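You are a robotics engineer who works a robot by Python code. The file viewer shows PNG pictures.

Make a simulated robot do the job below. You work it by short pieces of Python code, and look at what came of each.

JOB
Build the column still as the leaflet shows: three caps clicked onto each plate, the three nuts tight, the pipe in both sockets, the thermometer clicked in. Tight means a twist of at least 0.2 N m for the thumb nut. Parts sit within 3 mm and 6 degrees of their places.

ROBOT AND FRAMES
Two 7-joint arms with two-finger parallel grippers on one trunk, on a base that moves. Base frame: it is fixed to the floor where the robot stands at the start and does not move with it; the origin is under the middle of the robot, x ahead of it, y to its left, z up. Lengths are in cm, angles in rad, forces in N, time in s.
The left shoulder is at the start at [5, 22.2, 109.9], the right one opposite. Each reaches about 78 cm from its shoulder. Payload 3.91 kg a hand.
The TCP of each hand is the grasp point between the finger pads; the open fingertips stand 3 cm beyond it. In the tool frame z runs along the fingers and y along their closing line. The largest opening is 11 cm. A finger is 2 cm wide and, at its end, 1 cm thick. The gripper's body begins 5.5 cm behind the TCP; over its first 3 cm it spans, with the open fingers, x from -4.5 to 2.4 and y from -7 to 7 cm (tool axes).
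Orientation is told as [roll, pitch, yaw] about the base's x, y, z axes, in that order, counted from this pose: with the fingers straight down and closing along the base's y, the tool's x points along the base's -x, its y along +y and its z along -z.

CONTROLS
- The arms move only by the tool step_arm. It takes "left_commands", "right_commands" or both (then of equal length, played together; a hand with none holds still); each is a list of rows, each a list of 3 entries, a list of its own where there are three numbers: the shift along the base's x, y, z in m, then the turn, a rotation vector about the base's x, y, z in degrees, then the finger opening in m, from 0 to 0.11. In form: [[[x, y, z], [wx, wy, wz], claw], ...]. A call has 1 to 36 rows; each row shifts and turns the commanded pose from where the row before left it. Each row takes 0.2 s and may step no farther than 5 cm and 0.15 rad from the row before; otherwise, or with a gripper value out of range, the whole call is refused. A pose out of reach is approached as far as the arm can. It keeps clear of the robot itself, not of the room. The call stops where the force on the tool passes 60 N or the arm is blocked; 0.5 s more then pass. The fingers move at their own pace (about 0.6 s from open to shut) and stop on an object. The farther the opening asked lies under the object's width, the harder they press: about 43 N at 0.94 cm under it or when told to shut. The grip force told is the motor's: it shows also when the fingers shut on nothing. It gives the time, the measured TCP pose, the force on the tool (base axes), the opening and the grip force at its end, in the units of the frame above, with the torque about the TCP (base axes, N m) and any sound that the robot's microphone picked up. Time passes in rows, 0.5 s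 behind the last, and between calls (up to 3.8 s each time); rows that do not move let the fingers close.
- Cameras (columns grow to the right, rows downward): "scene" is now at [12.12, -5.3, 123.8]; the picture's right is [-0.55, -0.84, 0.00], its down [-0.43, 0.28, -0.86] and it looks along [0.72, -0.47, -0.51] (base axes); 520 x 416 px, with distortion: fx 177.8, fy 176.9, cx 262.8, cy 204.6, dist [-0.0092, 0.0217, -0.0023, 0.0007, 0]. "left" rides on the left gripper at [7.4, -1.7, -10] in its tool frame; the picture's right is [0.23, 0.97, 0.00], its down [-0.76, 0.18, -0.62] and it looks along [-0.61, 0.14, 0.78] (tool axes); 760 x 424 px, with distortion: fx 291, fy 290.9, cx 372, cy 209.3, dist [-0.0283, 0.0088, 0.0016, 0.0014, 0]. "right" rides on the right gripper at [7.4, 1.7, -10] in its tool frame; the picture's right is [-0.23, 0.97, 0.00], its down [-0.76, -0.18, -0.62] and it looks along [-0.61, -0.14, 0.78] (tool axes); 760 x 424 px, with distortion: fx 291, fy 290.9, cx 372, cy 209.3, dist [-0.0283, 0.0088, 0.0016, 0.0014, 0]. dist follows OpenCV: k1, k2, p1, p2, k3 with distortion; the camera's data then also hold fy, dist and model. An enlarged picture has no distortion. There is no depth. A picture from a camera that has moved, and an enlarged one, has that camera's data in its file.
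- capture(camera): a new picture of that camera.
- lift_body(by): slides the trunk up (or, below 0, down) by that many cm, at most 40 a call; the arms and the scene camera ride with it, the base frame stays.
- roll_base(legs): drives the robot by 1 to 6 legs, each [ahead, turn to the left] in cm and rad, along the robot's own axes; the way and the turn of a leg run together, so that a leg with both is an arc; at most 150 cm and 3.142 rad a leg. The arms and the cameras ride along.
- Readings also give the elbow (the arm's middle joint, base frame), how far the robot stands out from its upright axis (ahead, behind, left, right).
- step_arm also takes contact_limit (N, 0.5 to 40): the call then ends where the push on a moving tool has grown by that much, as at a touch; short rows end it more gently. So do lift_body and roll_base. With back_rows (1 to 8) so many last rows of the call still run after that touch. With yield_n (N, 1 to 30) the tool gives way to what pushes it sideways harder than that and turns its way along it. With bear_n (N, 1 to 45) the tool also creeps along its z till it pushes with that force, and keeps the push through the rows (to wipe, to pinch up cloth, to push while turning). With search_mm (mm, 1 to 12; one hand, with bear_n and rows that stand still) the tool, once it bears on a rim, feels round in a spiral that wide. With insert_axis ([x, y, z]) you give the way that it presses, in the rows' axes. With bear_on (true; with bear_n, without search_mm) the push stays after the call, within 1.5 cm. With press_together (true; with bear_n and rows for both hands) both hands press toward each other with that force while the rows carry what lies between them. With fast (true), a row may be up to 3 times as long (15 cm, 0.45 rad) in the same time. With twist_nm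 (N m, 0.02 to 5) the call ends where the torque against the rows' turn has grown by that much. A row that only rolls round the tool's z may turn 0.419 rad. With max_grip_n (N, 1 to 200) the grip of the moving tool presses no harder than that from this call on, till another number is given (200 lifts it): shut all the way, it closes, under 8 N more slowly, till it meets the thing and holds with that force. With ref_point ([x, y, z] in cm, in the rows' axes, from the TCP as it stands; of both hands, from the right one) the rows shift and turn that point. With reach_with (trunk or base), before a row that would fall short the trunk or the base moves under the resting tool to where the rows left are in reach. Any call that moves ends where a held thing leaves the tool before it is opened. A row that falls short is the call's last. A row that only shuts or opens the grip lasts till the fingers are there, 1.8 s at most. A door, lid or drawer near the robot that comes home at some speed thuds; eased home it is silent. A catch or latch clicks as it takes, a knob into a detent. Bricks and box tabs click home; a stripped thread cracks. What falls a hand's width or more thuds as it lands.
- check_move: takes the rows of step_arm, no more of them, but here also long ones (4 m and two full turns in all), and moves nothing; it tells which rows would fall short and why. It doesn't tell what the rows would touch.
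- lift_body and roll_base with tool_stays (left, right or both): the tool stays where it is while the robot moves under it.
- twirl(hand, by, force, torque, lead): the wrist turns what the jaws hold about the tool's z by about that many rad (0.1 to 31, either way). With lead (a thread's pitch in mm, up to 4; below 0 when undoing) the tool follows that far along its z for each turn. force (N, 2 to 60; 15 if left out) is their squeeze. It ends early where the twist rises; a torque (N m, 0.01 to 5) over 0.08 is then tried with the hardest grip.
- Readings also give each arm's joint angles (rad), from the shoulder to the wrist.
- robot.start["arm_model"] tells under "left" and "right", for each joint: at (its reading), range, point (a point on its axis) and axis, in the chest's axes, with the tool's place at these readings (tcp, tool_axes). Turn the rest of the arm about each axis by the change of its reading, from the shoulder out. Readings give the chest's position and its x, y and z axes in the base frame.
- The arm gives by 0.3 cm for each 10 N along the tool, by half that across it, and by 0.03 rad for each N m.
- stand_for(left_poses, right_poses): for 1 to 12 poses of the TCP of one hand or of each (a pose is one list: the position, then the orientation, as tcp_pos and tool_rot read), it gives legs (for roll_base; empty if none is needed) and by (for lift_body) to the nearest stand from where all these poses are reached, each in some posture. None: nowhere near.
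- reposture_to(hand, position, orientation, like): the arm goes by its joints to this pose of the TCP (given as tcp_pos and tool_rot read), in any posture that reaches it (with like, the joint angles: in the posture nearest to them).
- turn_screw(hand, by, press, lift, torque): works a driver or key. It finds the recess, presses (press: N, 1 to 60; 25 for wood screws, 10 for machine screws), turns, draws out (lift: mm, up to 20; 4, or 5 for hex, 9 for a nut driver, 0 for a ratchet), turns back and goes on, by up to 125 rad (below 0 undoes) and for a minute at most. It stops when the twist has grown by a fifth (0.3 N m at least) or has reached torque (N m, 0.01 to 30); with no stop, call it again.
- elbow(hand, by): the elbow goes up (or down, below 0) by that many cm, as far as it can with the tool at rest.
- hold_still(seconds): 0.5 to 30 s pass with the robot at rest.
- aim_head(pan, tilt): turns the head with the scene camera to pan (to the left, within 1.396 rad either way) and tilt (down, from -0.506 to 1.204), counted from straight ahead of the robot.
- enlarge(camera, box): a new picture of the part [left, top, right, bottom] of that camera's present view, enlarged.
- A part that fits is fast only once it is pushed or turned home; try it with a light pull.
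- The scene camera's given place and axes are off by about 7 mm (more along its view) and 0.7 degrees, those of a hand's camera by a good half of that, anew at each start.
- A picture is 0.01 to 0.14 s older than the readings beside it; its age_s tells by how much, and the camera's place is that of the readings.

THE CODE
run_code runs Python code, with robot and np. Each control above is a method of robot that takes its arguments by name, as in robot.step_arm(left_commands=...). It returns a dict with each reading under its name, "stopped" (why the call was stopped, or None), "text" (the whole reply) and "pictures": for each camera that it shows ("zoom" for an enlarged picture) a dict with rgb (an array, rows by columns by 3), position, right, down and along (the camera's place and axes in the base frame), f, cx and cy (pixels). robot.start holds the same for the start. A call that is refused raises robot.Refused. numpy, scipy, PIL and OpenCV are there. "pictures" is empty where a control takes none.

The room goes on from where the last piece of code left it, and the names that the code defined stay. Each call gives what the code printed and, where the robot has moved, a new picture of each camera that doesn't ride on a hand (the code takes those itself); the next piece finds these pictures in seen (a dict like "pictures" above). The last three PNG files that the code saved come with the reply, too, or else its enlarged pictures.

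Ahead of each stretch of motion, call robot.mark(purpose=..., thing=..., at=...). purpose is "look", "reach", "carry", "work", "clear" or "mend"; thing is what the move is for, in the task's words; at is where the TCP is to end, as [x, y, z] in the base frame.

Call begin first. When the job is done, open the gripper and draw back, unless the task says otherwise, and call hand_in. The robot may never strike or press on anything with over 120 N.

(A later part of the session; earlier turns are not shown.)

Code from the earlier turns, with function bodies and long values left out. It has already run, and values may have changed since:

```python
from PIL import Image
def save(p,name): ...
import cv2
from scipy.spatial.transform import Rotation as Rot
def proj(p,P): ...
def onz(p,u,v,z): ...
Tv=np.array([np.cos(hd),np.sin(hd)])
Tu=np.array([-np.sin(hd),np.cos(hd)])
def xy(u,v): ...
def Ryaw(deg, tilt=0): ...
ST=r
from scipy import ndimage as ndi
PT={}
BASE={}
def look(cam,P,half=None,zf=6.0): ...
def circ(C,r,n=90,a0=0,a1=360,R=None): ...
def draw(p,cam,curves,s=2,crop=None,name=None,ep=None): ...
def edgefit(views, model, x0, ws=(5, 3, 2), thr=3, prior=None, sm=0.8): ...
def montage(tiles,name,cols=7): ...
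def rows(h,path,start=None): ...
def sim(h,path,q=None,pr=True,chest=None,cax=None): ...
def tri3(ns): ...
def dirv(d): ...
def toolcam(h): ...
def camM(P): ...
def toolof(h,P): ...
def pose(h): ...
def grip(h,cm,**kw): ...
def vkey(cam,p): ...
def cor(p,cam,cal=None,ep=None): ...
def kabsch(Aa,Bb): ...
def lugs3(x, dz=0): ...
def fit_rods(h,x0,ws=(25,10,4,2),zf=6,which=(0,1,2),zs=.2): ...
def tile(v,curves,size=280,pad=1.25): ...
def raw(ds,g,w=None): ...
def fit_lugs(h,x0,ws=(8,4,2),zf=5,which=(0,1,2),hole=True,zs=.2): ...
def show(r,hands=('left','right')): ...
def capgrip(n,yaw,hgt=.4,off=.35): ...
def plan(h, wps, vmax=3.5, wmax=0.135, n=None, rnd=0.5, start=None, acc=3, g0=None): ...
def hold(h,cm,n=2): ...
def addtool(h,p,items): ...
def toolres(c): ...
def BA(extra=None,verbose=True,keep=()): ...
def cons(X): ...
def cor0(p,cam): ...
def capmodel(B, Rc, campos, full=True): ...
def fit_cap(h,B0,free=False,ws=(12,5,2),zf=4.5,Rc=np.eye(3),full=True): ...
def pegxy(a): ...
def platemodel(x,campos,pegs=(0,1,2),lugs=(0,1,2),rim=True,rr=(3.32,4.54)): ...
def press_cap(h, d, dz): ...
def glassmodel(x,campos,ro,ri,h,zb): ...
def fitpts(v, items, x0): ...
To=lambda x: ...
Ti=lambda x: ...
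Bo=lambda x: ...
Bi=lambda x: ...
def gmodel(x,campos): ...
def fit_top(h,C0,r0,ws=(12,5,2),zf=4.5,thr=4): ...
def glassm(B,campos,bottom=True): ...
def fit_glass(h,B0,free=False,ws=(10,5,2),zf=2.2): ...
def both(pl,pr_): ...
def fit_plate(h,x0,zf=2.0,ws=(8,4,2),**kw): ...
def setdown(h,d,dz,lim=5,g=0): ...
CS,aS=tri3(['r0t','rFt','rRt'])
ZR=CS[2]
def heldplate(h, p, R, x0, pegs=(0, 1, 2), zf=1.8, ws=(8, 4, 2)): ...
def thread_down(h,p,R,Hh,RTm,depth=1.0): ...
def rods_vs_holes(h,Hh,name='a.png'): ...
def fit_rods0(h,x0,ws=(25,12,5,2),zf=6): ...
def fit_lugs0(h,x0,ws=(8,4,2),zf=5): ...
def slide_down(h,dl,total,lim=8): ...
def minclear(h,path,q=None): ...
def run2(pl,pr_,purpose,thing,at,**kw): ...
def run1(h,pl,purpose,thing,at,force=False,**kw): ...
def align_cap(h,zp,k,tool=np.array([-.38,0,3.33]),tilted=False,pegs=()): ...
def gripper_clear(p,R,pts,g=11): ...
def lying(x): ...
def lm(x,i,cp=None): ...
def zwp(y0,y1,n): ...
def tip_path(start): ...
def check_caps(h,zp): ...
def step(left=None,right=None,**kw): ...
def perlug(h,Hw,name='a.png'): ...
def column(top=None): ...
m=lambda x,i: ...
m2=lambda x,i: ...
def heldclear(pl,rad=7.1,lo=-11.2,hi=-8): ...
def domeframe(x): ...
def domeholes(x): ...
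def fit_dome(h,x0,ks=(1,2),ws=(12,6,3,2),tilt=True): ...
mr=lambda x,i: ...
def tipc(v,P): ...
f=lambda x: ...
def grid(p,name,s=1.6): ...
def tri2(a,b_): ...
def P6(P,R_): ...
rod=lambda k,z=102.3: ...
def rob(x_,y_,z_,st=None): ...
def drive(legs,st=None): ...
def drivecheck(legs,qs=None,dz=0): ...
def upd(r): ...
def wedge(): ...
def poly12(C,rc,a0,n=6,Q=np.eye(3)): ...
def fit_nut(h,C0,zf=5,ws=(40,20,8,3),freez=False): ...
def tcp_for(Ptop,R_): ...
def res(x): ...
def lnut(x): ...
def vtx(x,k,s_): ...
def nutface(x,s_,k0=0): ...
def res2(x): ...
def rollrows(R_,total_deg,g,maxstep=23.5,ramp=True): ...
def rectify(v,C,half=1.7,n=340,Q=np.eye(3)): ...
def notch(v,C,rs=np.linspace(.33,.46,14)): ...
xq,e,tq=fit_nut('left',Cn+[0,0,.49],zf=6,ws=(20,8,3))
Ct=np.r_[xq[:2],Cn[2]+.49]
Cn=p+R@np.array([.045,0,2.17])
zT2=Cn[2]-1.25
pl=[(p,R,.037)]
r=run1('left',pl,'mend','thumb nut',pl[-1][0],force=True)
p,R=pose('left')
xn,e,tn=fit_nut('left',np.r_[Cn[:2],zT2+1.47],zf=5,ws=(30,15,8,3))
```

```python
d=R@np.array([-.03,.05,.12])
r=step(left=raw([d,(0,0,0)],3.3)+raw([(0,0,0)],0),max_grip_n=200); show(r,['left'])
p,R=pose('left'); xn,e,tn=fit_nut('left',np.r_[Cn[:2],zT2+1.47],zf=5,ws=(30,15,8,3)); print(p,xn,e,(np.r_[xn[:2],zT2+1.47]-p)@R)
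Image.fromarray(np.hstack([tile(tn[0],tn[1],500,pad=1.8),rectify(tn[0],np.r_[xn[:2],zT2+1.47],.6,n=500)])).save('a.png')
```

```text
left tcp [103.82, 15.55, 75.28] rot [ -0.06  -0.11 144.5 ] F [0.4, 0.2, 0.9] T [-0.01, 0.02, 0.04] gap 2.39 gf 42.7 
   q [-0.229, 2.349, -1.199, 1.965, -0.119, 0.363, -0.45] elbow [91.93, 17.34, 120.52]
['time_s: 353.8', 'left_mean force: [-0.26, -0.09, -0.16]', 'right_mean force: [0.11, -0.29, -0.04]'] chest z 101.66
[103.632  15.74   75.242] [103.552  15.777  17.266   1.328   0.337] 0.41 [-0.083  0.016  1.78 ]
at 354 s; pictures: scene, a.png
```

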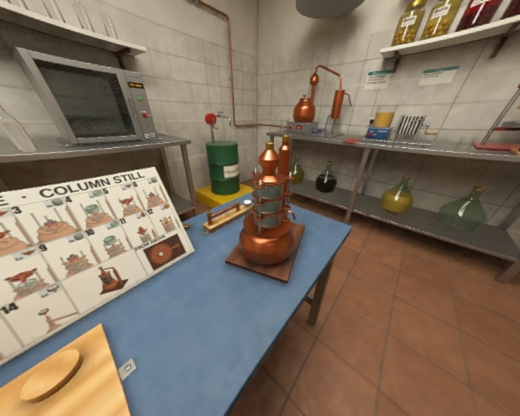

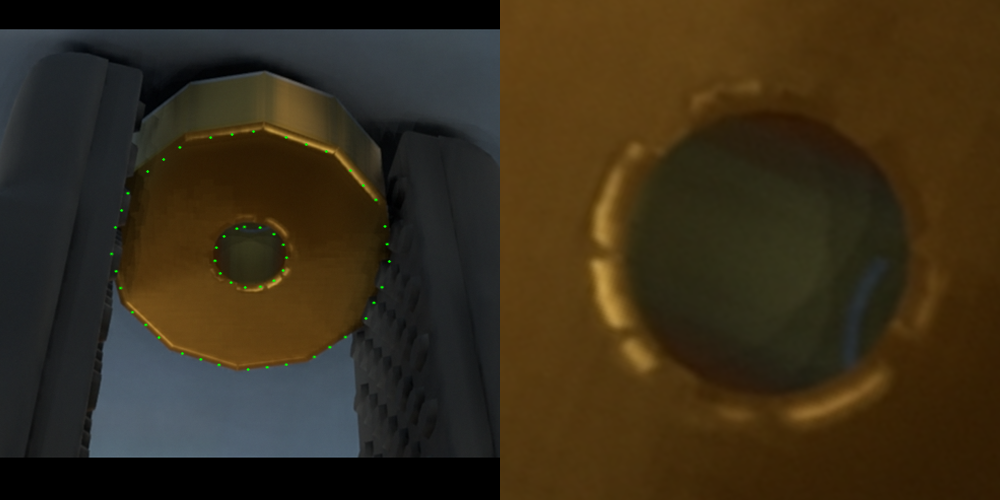

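```python
nutT=np.array([-0.06,0.01,1.74]); Rr=Ryaw(130.6)
hv=tcp_for(np.r_[PT['r0t'][:2],ZR+2.9+1.47],Rr); print(hv)
cands=[[(p+[0,0,3],R,0,1.5),(np.r_[xy(93,27),82],Ryaw(142),0,3.5),(np.r_[xy(60,23),96],Ryaw(135),0,4),(hv+np.r_[5.5*Tu+1.2*Tv,-.2],Rr,0,3.8),(hv,Rr,0,2)],
[(p+[0,0,3],R,0,1.5),(np.r_[xy(93,27),81],Ryaw(142),0,3.5),(np.r_[xy(70,25),84],Ryaw(137),0,4),(np.r_[xy(54,20),96],Ryaw(133),0,4),(hv+np.r_[5*Tu+1*Tv,-.2],Rr,0,3.8),(hv,Rr,0,2)]]
for wps in cands:
    pl=plan('left',wps,g0=0); q=sim('left',pl); print(robot.check_move(left_commands=rows('left',pl))['text'][:350])
```

```text
[ 62.11  -32.76  106.439]
left rows 25 ikerr 0.7215 qend [-1.114  2.546  1.571  1.035 -1.22   1.87   1.403] elbow [ 88.226  -1.764 113.028] 
  qmin [-1.114  2.356 -1.222  1.035 -1.22   0.36  -0.456] qmax [ 0.121  2.546  1.571  2.358 -0.106  1.876  1.445] 
  close: {('leaf', 'cam'): (3.4, 4), ('leaf', 'body'): (3.5, 0), ('rods', 'fing'): (2.8, 22), ('dome', 'fing'): (1.7, 24)}
every row is in reach
left rows 26 ikerr 0.7215 qend [-1.114  2.546  1.571  1.035 -1.22   1.87   1.403] elbow [ 88.226  -1.764 113.028] 
  qmin [-1.125  2.356 -1.222  1.035 -1.22   0.351 -0.456] qmax [-0.024  2.546  1.571  2.351 -0.105  1.876  1.466] 
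  close: {('leaf', 'cam'): (3.3, 4), ('leaf', 'body'): (3.5, 0), ('rods', 'fing'): (2.8, 24), ('dome', 'fing'): (1.7, 25)}
every row is in reach
at 354 s; pictures: scene
```

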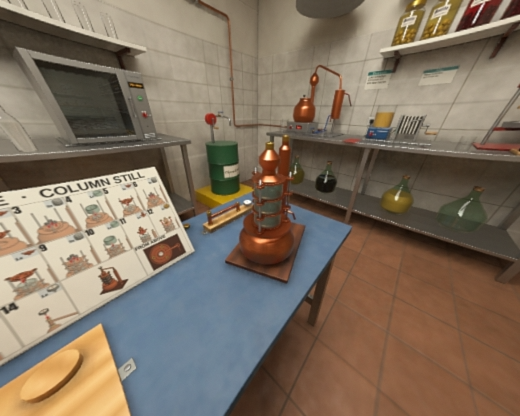

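```python
r=upd(robot.elbow(hand='left',by=-14)); show(r,['left'])
p,R=pose('left')
wps=[(p+[0,0,3],R,0,1.5),(np.r_[xy(93,27),82],Ryaw(142),0,3.5),(np.r_[xy(60,23),97],Ryaw(135),0,4),(hv+np.r_[5.5*Tu+1.2*Tv,-.2],Rr,0,3.8),(hv,Rr,0,2)]
pl=plan('left',wps,g0=0); q=sim('left',pl); print(robot.check_move(left_commands=rows('left',pl))['text'][:350])
```

```text
left tcp [103.8, 15.55, 75.28] rot [ -0.17  -0.11 144.56] F [0.4, -0.9, 0.2] T [-0.02, 0.01, 0.0] gap 2.39 gf 42.8 
   q [1.236, 2.206, -1.71, 1.963, -1.538, 1.119, 0.489] elbow [90.59, 37.89, 106.74]
['time_s: 356.6'] chest z 101.78
left rows 25 ikerr 0.0001 qend [ 1.973  0.046 -1.423  0.706 -1.421  1.979  1.231] elbow [ 73.54   -8.979 113.733] 
  qmin [ 1.21   0.046 -1.704  0.706 -1.535  1.125  0.48 ] qmax [ 1.973  2.256 -0.94   2.351 -1.358  1.987  1.554] 
  close: {('leaf', 'cam'): (3.4, 4), ('leaf', 'body'): (3.5, 0), ('rods', 'fing'): (2.8, 22), ('dome', 'fing'): (1.7, 24)}
every row is in reach
at 357 s; pictures: scene
```

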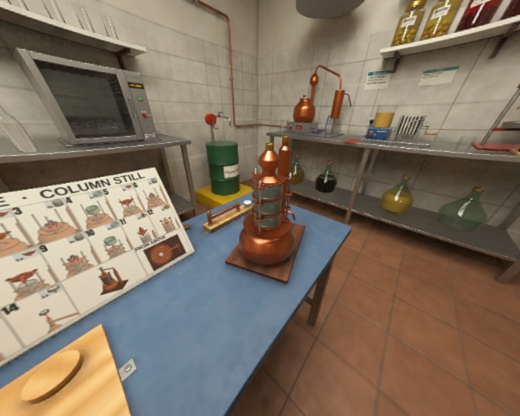

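```python
r=run1('left',pl,'carry','thumb nut',tcp_for(np.r_[PT['r0t'][:2],ZR+1.47],Rr),force=True)
save(BASE['left'],'a.png'); save(look('scene',np.r_[PT['r0t'][:2],102],zf=6),'b.png')
```

```text
left 25 {('rods', 'fing'): (2.8, 22), ('dome', 'fing'): (1.7, 24)} q [ 1.973  0.046 -1.423  0.706 -1.421  1.979  1.231] elbow [ 73.54   -8.979 113.733]
every row is in reach
left tcp [62.29, -33.07, 106.45] rot [  0.34  -0.29 130.98] F [0.8, -0.8, -0.6] T [0.01, 0.0, 0.0] gap 2.39 gf 43.0 
   q [2.056, 0.038, -1.655, 0.677, -1.201, 1.901, 1.197] elbow [73.29, -8.11, 115.48]
['time_s: 361.9'] chest z 101.57
at 362 s; pictures: scene, a.png, b.png
```

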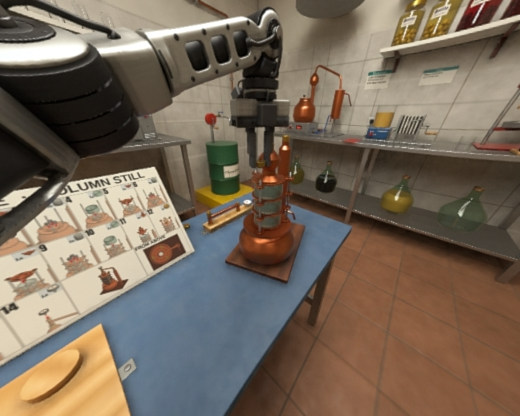

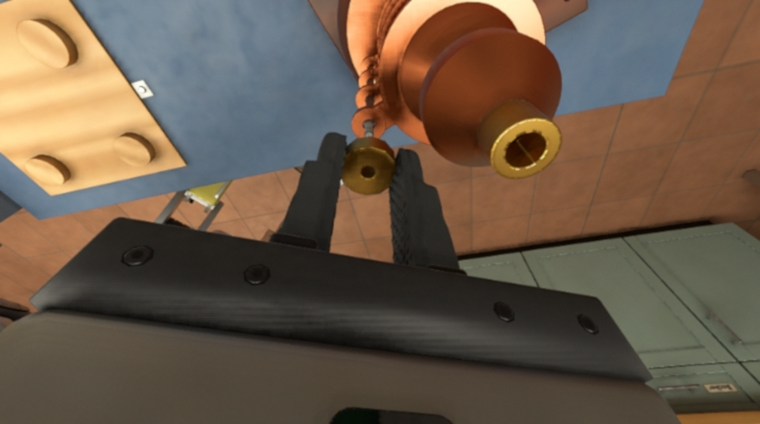

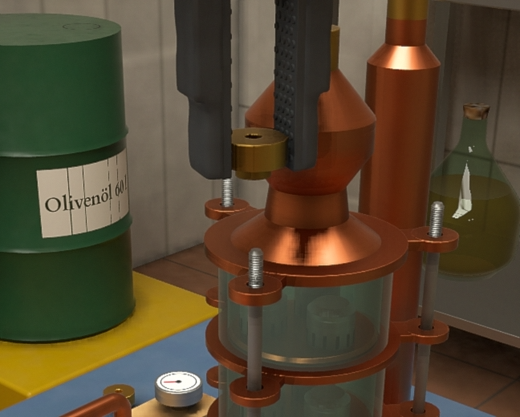

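```python
def rod_rel(h,k,name='a.png',tipvis=True):
    p,R=pose(h); P0=np.r_[PT[k+'t'][:2],ZR]; ang=np.degrees(np.arctan2(*(np.array(CS[:2])-P0[:2])[::-1]))
    geo=lambda x:(np.array(x[:3]),np.array(x[:3])+[0,0,-1.53],np.array(x[:3])+6*dirv(x[3])+[0,0,7.65])
    x0=np.r_[P0,ang]; g0=geo(x0)
    V=[cor0(look(h,g0[1]+[0,0,1],zf=6),h),cor0(look(h,g0[2],zf=3.5),h)]
    # coarse: socket first
    xs,e,n=edgefit([V[1]],lambda x,i:[circ([x[0],x[1],g0[2][2]],1.08,80)],g0[2][:2],ws=(30,15,6),thr=6); x0[:2]+=xs-g0[2][:2]
    def mm(x,i):
        t,l,s=geo(x)
        if i==0:
            cd=np.arctan2(*(V[0]['position']-t)[[1,0]]); a_=cd+np.radians(np.linspace(-100,100,50))
            return [circ(t,.2,40),l+1.07*np.c_[np.cos(a_),np.sin(a_),0*a_]]
        return [circ(s,1.07,80)]
    x,e,n=edgefit(V,mm,x0,ws=(20,10,5,3),thr=5,prior=[9,9,.3,1])
    Cn=p+R@nutT; vn=cor0(look(h,Cn,zf=5),h)
    mn=lambda x,i:[circ([x[0],x[1],Cn[2]],.335,40)]
    xn,e2,n=edgefit([vn],mn,Cn[:2],ws=(10,5,3),thr=4)
    montage([tile(V[0],mm(x,0),400,pad=1.6),tile(V[1],mm(x,1),400),tile(vn,mn(xn,0),400,pad=4.5)],name,cols=3)
    Cn=np.r_[xn,Cn[2]]; print('rod',x.round(3),e,'nut',Cn.round(3),e2,'nutT',((Cn-p)@R).round(3))
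    return x[:3]-(Cn+R[:,2]*1.47)
dl=rod_rel('left','r0'); print('delta',dl)
zs=look('scene',np.r_[PT['r0t'][:2],102],zf=6); grid(zs,'b.png',s=2.4)
```

```text
rod [ 62.051 -32.658 100.163 -94.038] 0.72 nut [ 62.243 -32.834 104.587] 0.45 nutT [-0.03  -0.006  1.74 ]
delta [-0.184  0.175 -2.953]
at 362 s; pictures: a.png, b.png
```

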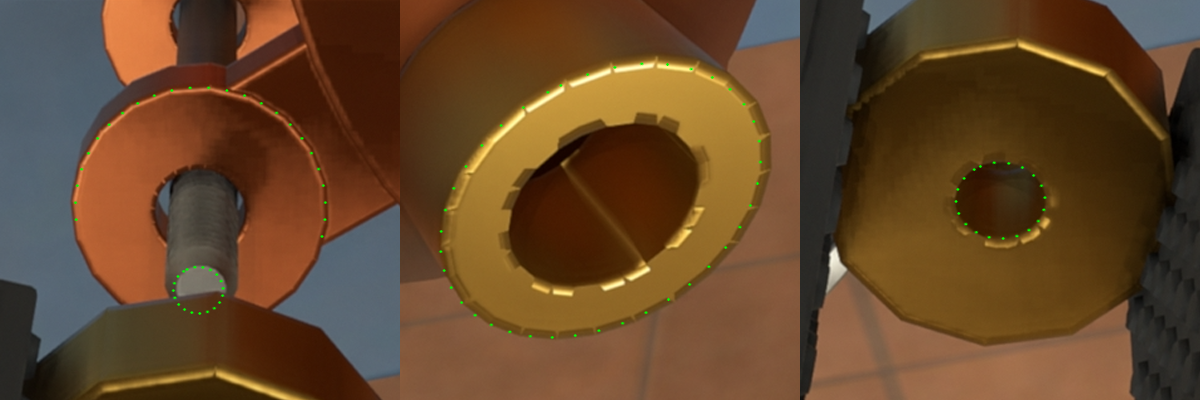

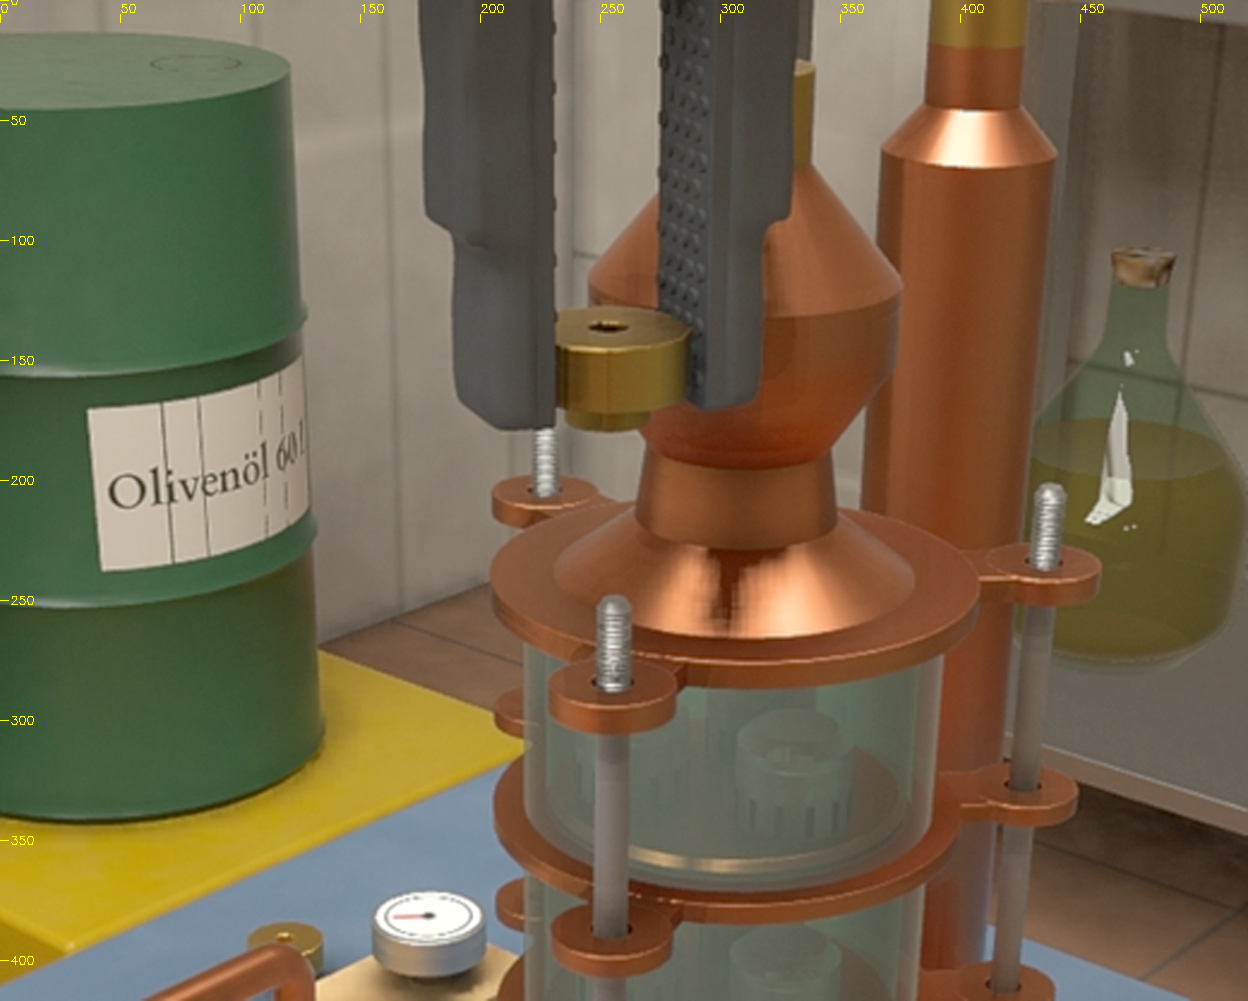

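```python
zc=cor(zs,'scene'); Ptip=onz(zc,615/2.4,600/2.4,ZR); print(Ptip)
zs_=np.arange(-1.3,-.2,.004); U=proj(zc,Ptip+np.c_[0*zs_,0*zs_,zs_]); g=zs['rgb'].astype(float).mean(2)
pr=sum(ndi.map_coordinates(g,[U[:,1],U[:,0]+o],order=3) for o in (-2,-1,0,1,2)); pr-=ndi.gaussian_filter1d(pr,30)
ps_=np.arange(.08,.25,.0025); am_=[abs((pr*np.hanning(len(pr))*np.exp(2j*np.pi*zs_/a_)).sum()) for a_ in ps_]; print('pitch',ps_[np.argmax(am_)])
p,R=pose('left'); w=np.degrees(Rot.from_matrix(Rr@R.T).as_rotvec()); print(w)
d=np.array([-.17,.17,-2.52])
ks=[.12,.25,.27,.2,.11,.05]
rw=[[[float(x)/100 for x in (np.r_[d[:2]*(.5 if i<2 else 0),d[2]*k])],[float(x) for x in w*(.5 if i<2 else 0)*np.array([1,1,0])],0.0] for i,k in enumerate(ks)]
r=step(left=rw,contact_limit=4); show(r,['left'])
zs=look('scene',np.r_[PT['r0t'][:2],101],zf=6)
Image.fromarray(cv2.resize(zs['rgb'][110:310,160:360],None,fx=5,fy=5,interpolation=cv2.INTER_CUBIC)).save('b.png')
save(look('left',np.r_[PT['r0t'][:2],100],zf=4),'a.png')
```

```text
[ 62.151 -32.552 100.329]
pitch 0.10250000000000002
[-0.06  -0.296 -0.372]
left tcp [61.99, -32.78, 103.88] rot [ -0.17   0.06 130.41] F [0.2, 0.8, -0.6] T [0.0, -0.02, 0.02] gap 2.39 gf 42.6 
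   q [2.021, 0.087, -1.662, 0.805, -1.21, 1.845, 1.253] elbow [74.8, -8.44, 114.46]
['time_s: 363.6'] chest z 101.57
at 364 s; pictures: scene, b.png, a.png
```

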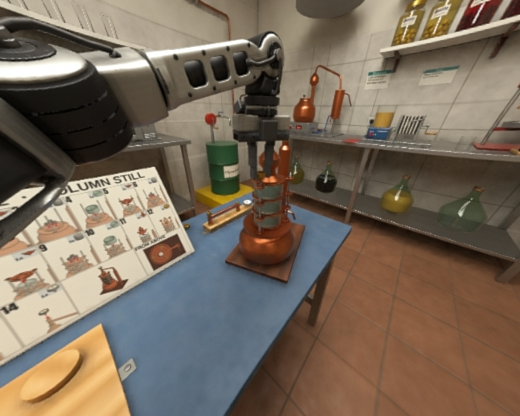

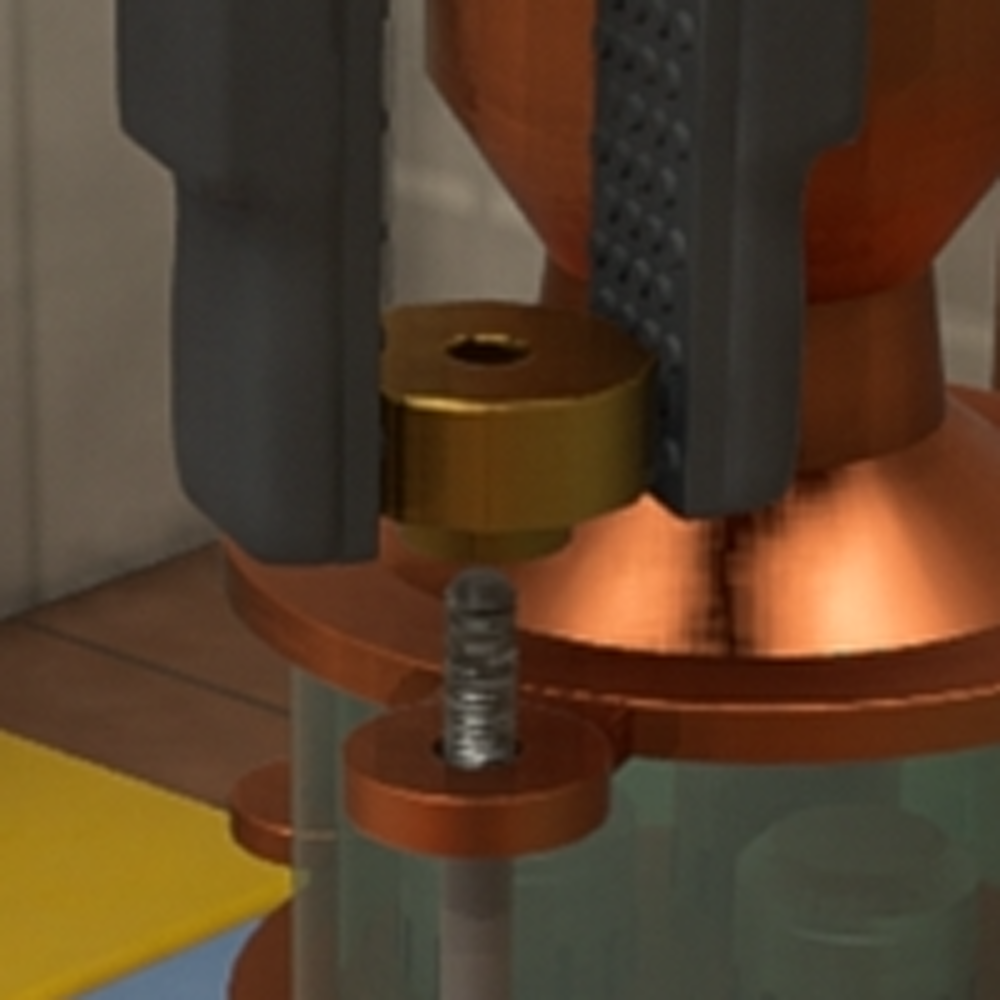

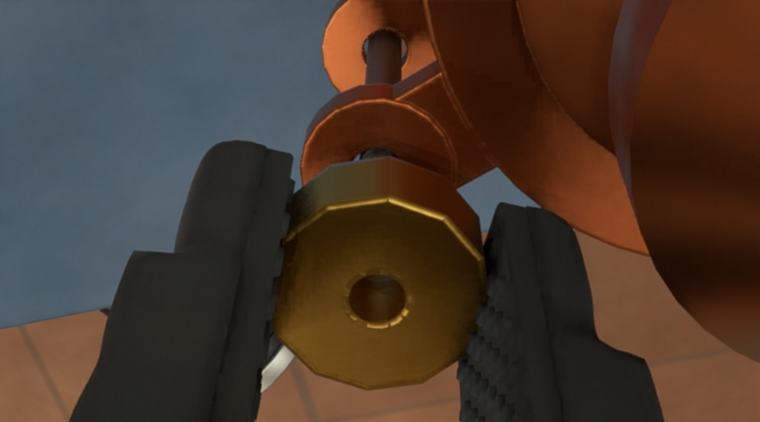

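```python
def lug_rel(h,k,zl,name='a.png',arc=80):
    p,R=pose(h); L0=np.r_[PT[k+'t'][:2],zl]; v=cor0(look(h,L0,zf=5),h)
    cd=np.arctan2(*(v['position']-L0)[[1,0]]); a_=cd+np.radians(np.linspace(-arc,arc,50))
    mm=lambda x,i:[np.r_[x[:2],zl]+1.07*np.c_[np.cos(a_),np.sin(a_),0*a_]]
    x,e,n=edgefit([v],mm,L0[:2],ws=(16,8,4,2),thr=4)
    Cn=p+R@nutT; vn=cor0(look(h,Cn,zf=5),h); mn=lambda x,i:[circ([x[0],x[1],Cn[2]],.335,40)]
    xn,e2,n=edgefit([vn],mn,Cn[:2],ws=(10,5,3),thr=4)
    montage([tile(v,mm(x,0),400,pad=1.6),tile(vn,mn(xn,0),400,pad=4.5)],name,cols=2)
    d=x-xn; print('lug-nut',d.round(3),'in tool',(np.r_[d,0]@R).round(3),e,e2); return d
p,R=pose('left'); print(p)
for dz in (1.53+.4,1.53+.5): lug_rel('left','r0',p[2]-1.74-1.47-dz)
```

```text
[ 62.012 -32.691 103.741]
lug-nut [0.034 0.079] in tool [-0.038 -0.077  0.   ] 0.37 0.43
lug-nut [-0.019  0.069] in tool [-0.066 -0.03   0.   ] 0.5 0.39
at 364 s; pictures: a.png
```

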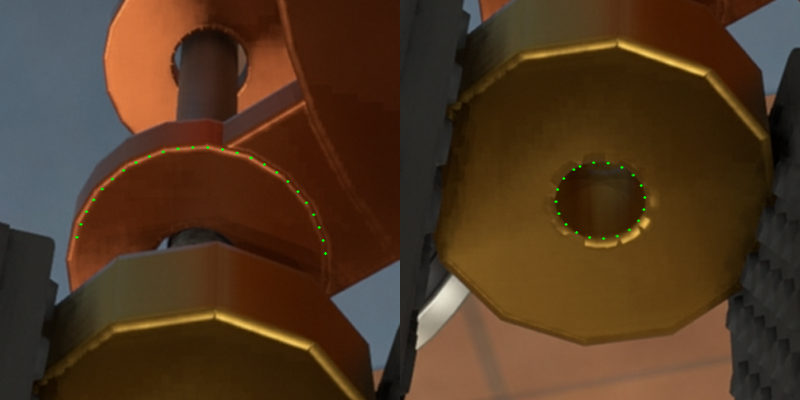

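```python
z0=ST['left_tcp_pos'][2]; pz0=p[2]
r=step(left=raw([(.01,.06,-.1),(0,0,-.15),(0,0,-.12)]+[(0,0,-.1)]*13,0),contact_limit=4); show(r,['left'])
p,R=pose('left'); print('down',z0-r['left_tcp_pos'][2],pz0-p[2])
def sidepic(k,name='b.png',z=100.3):
    zs=look('scene',np.r_[PT[k+'t'][:2],z],zf=6); u_,v_=proj(cor(zs,'scene'),np.r_[PT[k+'t'][:2],z])[0].astype(int)
    h_=int(100*45/np.linalg.norm(np.array(zs['position'])-PT[k+'t'])); u_=np.clip(u_,h_,520-h_); v_=np.clip(v_,h_,416-h_)
    im=cv2.resize(zs['rgb'][v_-h_:v_+h_,u_-h_:u_+h_],(900,900),interpolation=cv2.INTER_CUBIC)
    Image.fromarray(np.clip((im/255.)**.75*255,0,255).astype(np.uint8)).save(name)
sidepic('r0'); save(look('left',np.r_[PT['r0t'][:2],100],zf=4),'a.png')
```

```text
left tcp [61.94, -32.67, 103.5] rot [ -0.11   0.06 130.41] F [-0.2, -0.3, 0.2] T [-0.04, 0.01, -0.02] gap 2.39 gf 43.4 
   q [2.016, 0.099, -1.662, 0.833, -1.21, 1.836, 1.267] elbow [75.18, -8.36, 114.22]
['time_s: 365.3', "stopped in row 6 (left hand): the force on the tool changed by as much as was asked; the commanded pose now lies on the row's line, as far along as the tool got"] chest z 101.57
down 0.37999999999999545 0.2903258842482046
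at 365 s; pictures: scene, b.png, a.png
```

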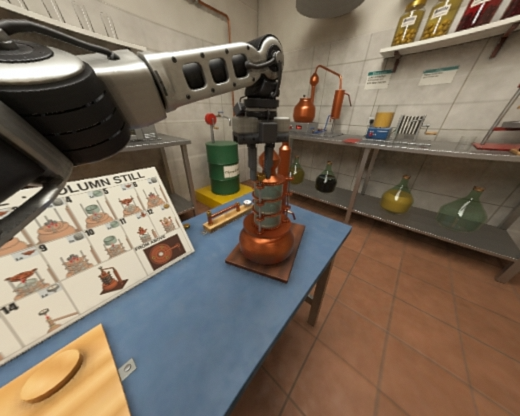

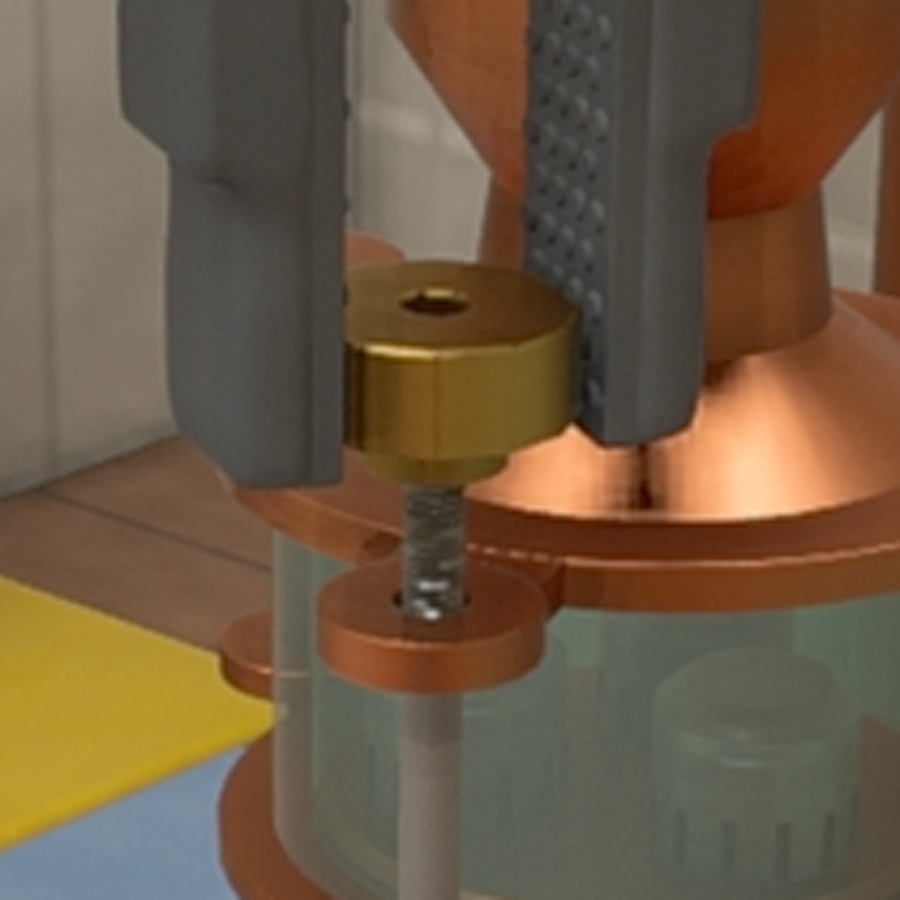

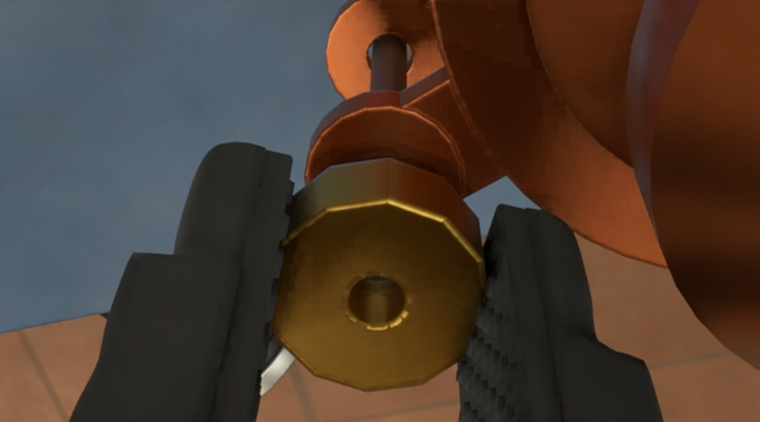

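```python
lug_rel('left','r0',p[2]-1.74-1.47-1.35)
robot.mark(purpose='work',thing='thumb nut',at=[float(x) for x in p-[0,0,1.35]])
z0=ST['left_tcp_pos'][2]
rw=[[[0,0,0],[0,0,-a_],0.0] for a_ in (6,12,18,18,18,12,6)]
r=step(left=rw,bear_n=4,twist_nm=0.25); show(r,['left']); print('down',z0-r['left_tcp_pos'][2])
sidepic('r0'); save(look('left',np.r_[PT['r0t'][:2],100],zf=3),'a.png')
```

```text
lug-nut [ 0.069 -0.107] in tool [0.126 0.017 0.   ] 0.51 0.43
left tcp [62.05, -32.68, 102.57] rot [-0.11  0.29 40.51] F [0.3, -2.8, 0.9] T [-0.07, 0.0, 0.01] gap 2.39 gf 43.0 
   q [1.955, 0.122, -1.55, 0.871, -1.314, 1.859, -0.269] elbow [75.76, -8.93, 112.83]
['time_s: 367.2'] chest z 101.57
down 0.9300000000000068
at 367 s; pictures: scene, b.png, a.png
```

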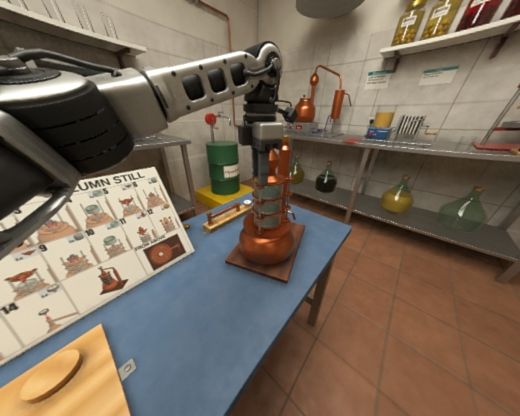

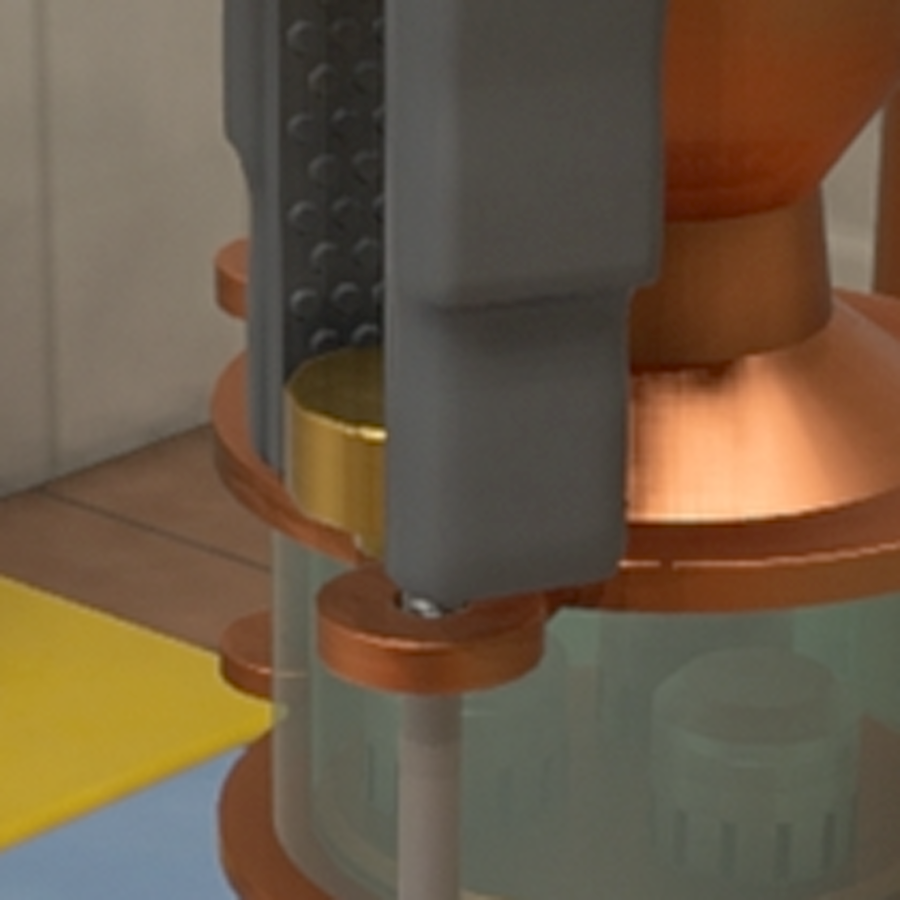

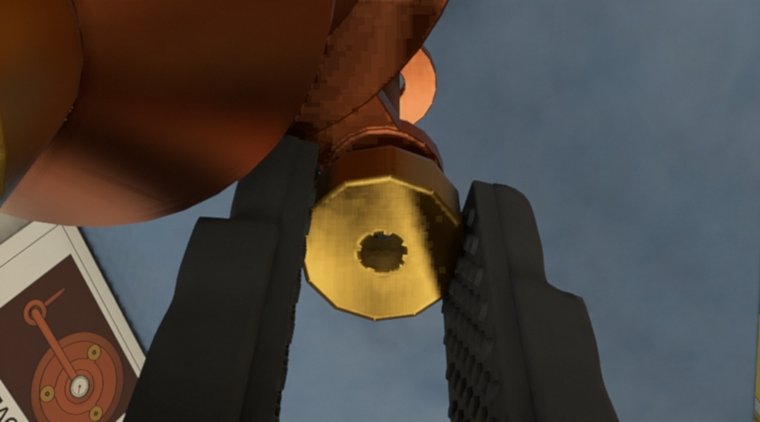

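```python
rw=[[[0,0,0],[0,0,0],.031]]+[[[0,0,0],[0,0,a_],.031] for a_ in (22.5,)*4]
r=step(left=rw); show(r,['left'])
p,R=pose('left'); print(p)
sidepic('r0'); save(look('left',np.r_[PT['r0t'][:2],100],zf=3),'a.png')
```

```text
left tcp [62.08, -32.69, 102.82] rot [  0.     0.29 130.86] F [0.3, -0.2, 0.0] T [0.02, -0.03, 0.02] gap 3.07 gf 0.0 
   q [1.993, 0.115, -1.634, 0.867, -1.243, 1.827, 1.293] elbow [75.48, -8.39, 113.68]
['time_s: 368.9'] chest z 101.57
[ 62.003 -32.454 102.656]
at 369 s; pictures: scene, b.png, a.png
```

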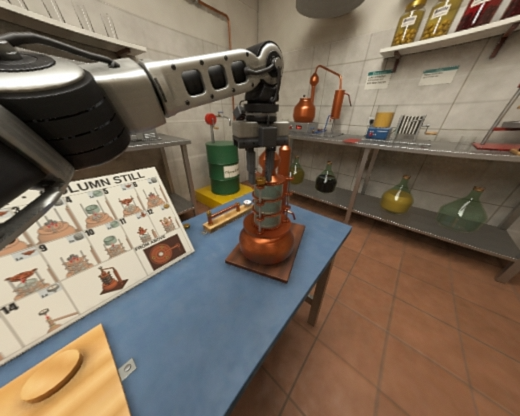

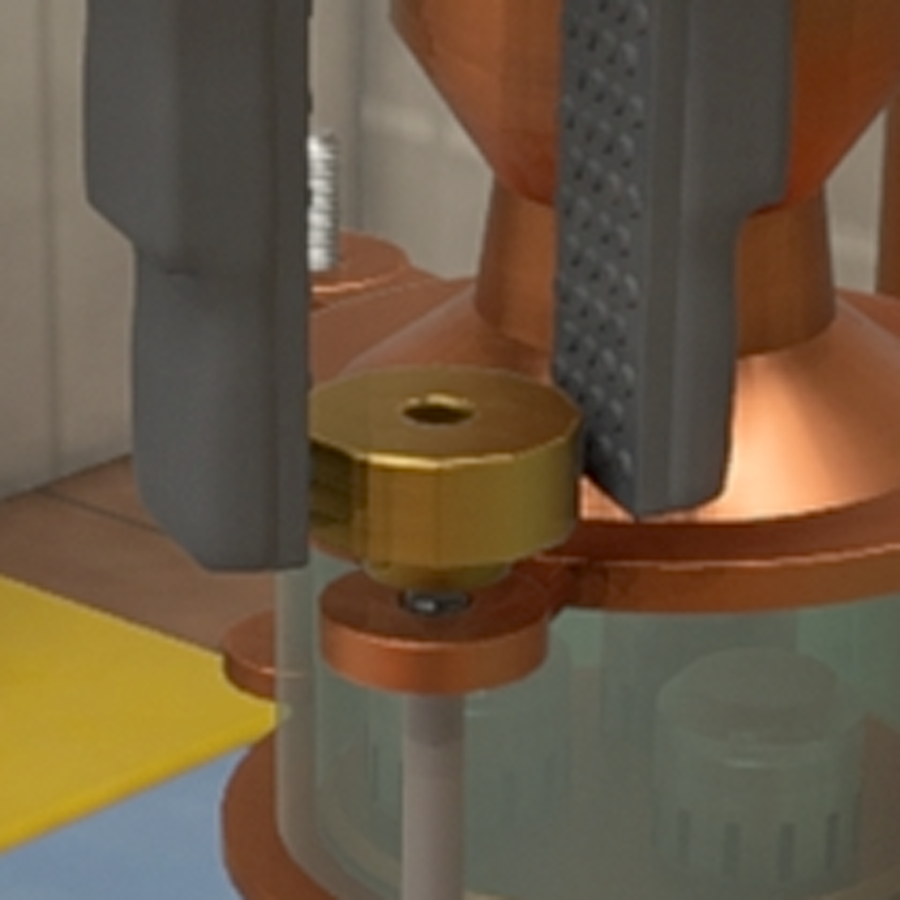

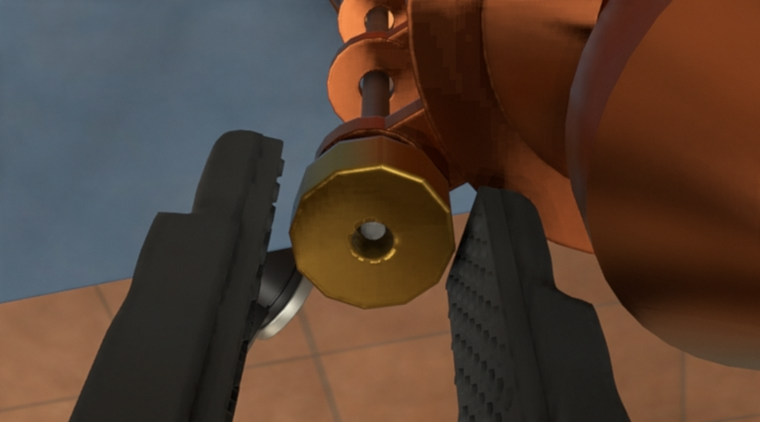

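```python
def nut_on_rod(h,k,ztop,name='a.png'):
    # free-depth fit from the outer 12-gon and the bore
    p,R=pose(h); C0=np.r_[p[:2],ztop]; v=cor0(look(h,C0,zf=4),h)
    x,e,n=edgefit([v],lambda x,i:[circ([x[0],x[1],C0[2]],1.33,80),circ([x[0],x[1],C0[2]],.335,30)],C0[:2],ws=(30,15,8),thr=4)
    mn=lambda x,i:[circ([x[0],x[1],C0[2]],.335,40)]
    xb,e2,n=edgefit([v],mn,x,ws=(6,3),thr=4)
    montage([tile(v,mn(xb,0)+[circ(np.r_[xb,ztop],1.33,80)],500,pad=1.5)],name,cols=1)
    return np.r_[xb,ztop]-p,x-xb
for dz in (2.0,2.1,2.2):
    d,chk=nut_on_rod('left','r0',p[2]-dz); print(dz,d,d@R,chk)
# head camera: nut bore against the midpoint of the fingers
zs=look('scene',np.r_[PT['r0t'][:2],100.3],zf=6); zc=cor(zs,'scene')
tipsc=[p+R@np.array([x_,y_*ST['left_finger_gap']/2,z_]) for x_ in (-1,1) for y_ in (-1,1) for z_ in np.linspace(0,2.95,12)]
draw(zs,'scene',[np.array(tipsc),circ(p+[0,0,-2.1],.335,30),circ(p+[0,0,-2.1],1.35,60)],s=4,crop=(640,430,1440,1230),name='b.png');
```

```text
2.0 [ 0.019 -0.075 -2.   ] [0.059 0.04  2.   ] [-0.008  0.004]
2.1 [-0.025 -0.04  -2.1  ] [0.002 0.051 2.1  ] [-0.018  0.015]
2.2 [-0.069 -0.007 -2.2  ] [-0.052  0.063  2.2  ] [-0.028  0.027]
at 369 s; pictures: a.png, b.png
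```

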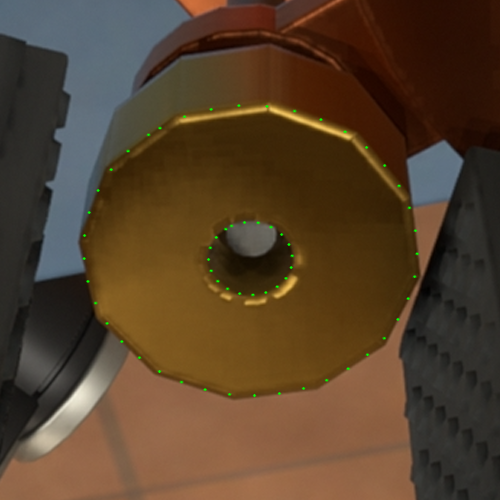

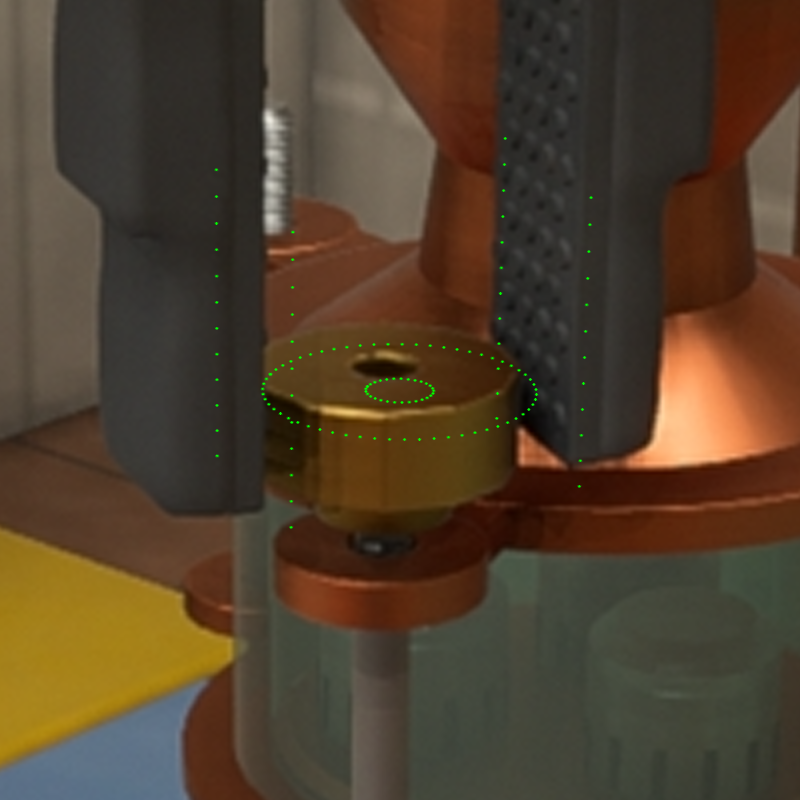

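```python
r=step(left=raw([(0,-.05,-.25)],3.1))
t0=r['time_s']
r=upd(robot.twirl(hand='left',by=3.1,force=15,lead=1.0,torque=0.35)); show(r,['left']); print(r['time_s']-t0)
sidepic('r0'); save(look('left',np.r_[PT['r0t'][:2],100],zf=3),'a.png')
```

```text
left tcp [62.01, -32.75, 102.32] rot [ -0.23  -0.17 -46.81] F [0.7, 0.2, -0.2] T [-0.03, 0.0, 0.0] gap 3.84 gf 0.0 
   q [1.909, 0.117, -1.457, 0.873, -1.405, 1.895, -1.784] elbow [75.78, -9.02, 111.73]
['time_s: 377.0', 'left_mean force: [-0.14, -0.16, 0.04]', 'right_mean force: [-0.06, 0.09, 0.1]', 'fingers rolled: 3.107', 'strokes: 2'] chest z 101.57
7.600000000000023
at 377 s; pictures: scene, b.png, a.png
```

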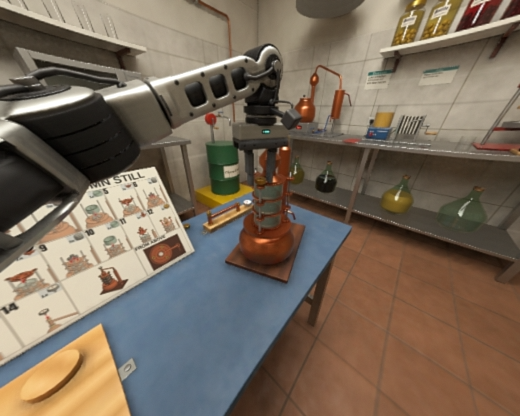

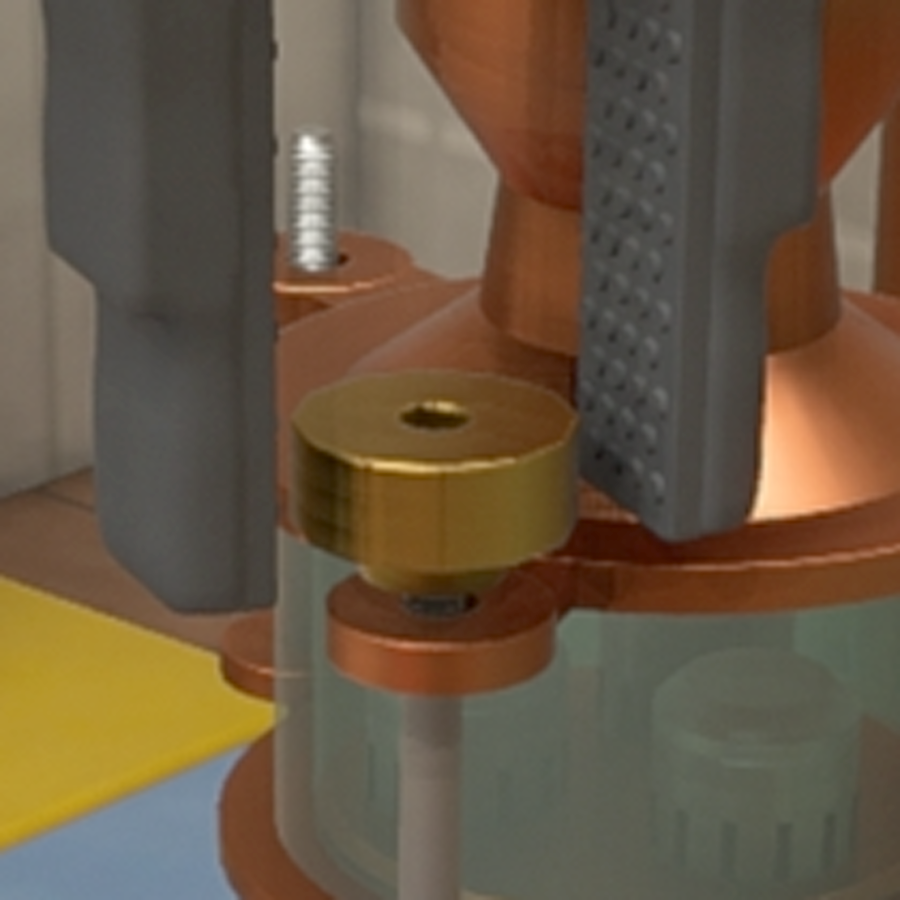

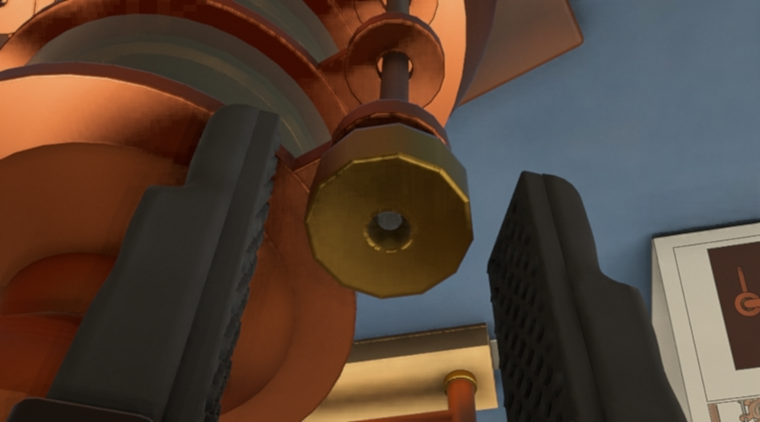

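```python
p,R=pose('left'); d,chk=nut_on_rod('left','r0',p[2]-1.85); print(d,d@R)
out=0.6*dirv(85.6)
rw=raw([(out[0]*.5,out[1]*.5,1.0),(out[0]*.5,out[1]*.5,.6)],3.2)+[[[0,0,0],[0,0,a_],.032] for a_ in [14]+[23.4]*6+[14,9]]+raw([(-out[0]*.7,-out[1]*.7,-.6),(-out[0]*.3,-out[1]*.3,-.7),(0,0,-.3)],3.2)
print(sum(x[1][2] for x in rw)-46.81)
r=step(left=rw,max_grip_n=200); show(r,['left'])
p,R=pose('left'); d,chk=nut_on_rod('left','r0',p[2]-1.85); print(d,d@R)
sidepic('r0')
```

```text
[ 0.027 -0.041 -1.85 ] [-0.041 -0.004  1.85 ]
130.58999999999997
left tcp [61.97, -32.77, 102.31] rot [  0.11  -0.4  130.52] F [-0.7, 0.2, -0.1] T [-0.02, 0.0, -0.01] gap 3.12 gf 0.0 
   q [2.037, 0.106, -1.754, 0.857, -1.131, 1.777, 1.264] elbow [75.31, -8.1, 114.69]
['time_s: 380.1'] chest z 101.45
[-0.039  0.091 -1.85 ] [-0.085 -0.034  1.85 ]
at 380 s; pictures: scene, a.png, b.png
```

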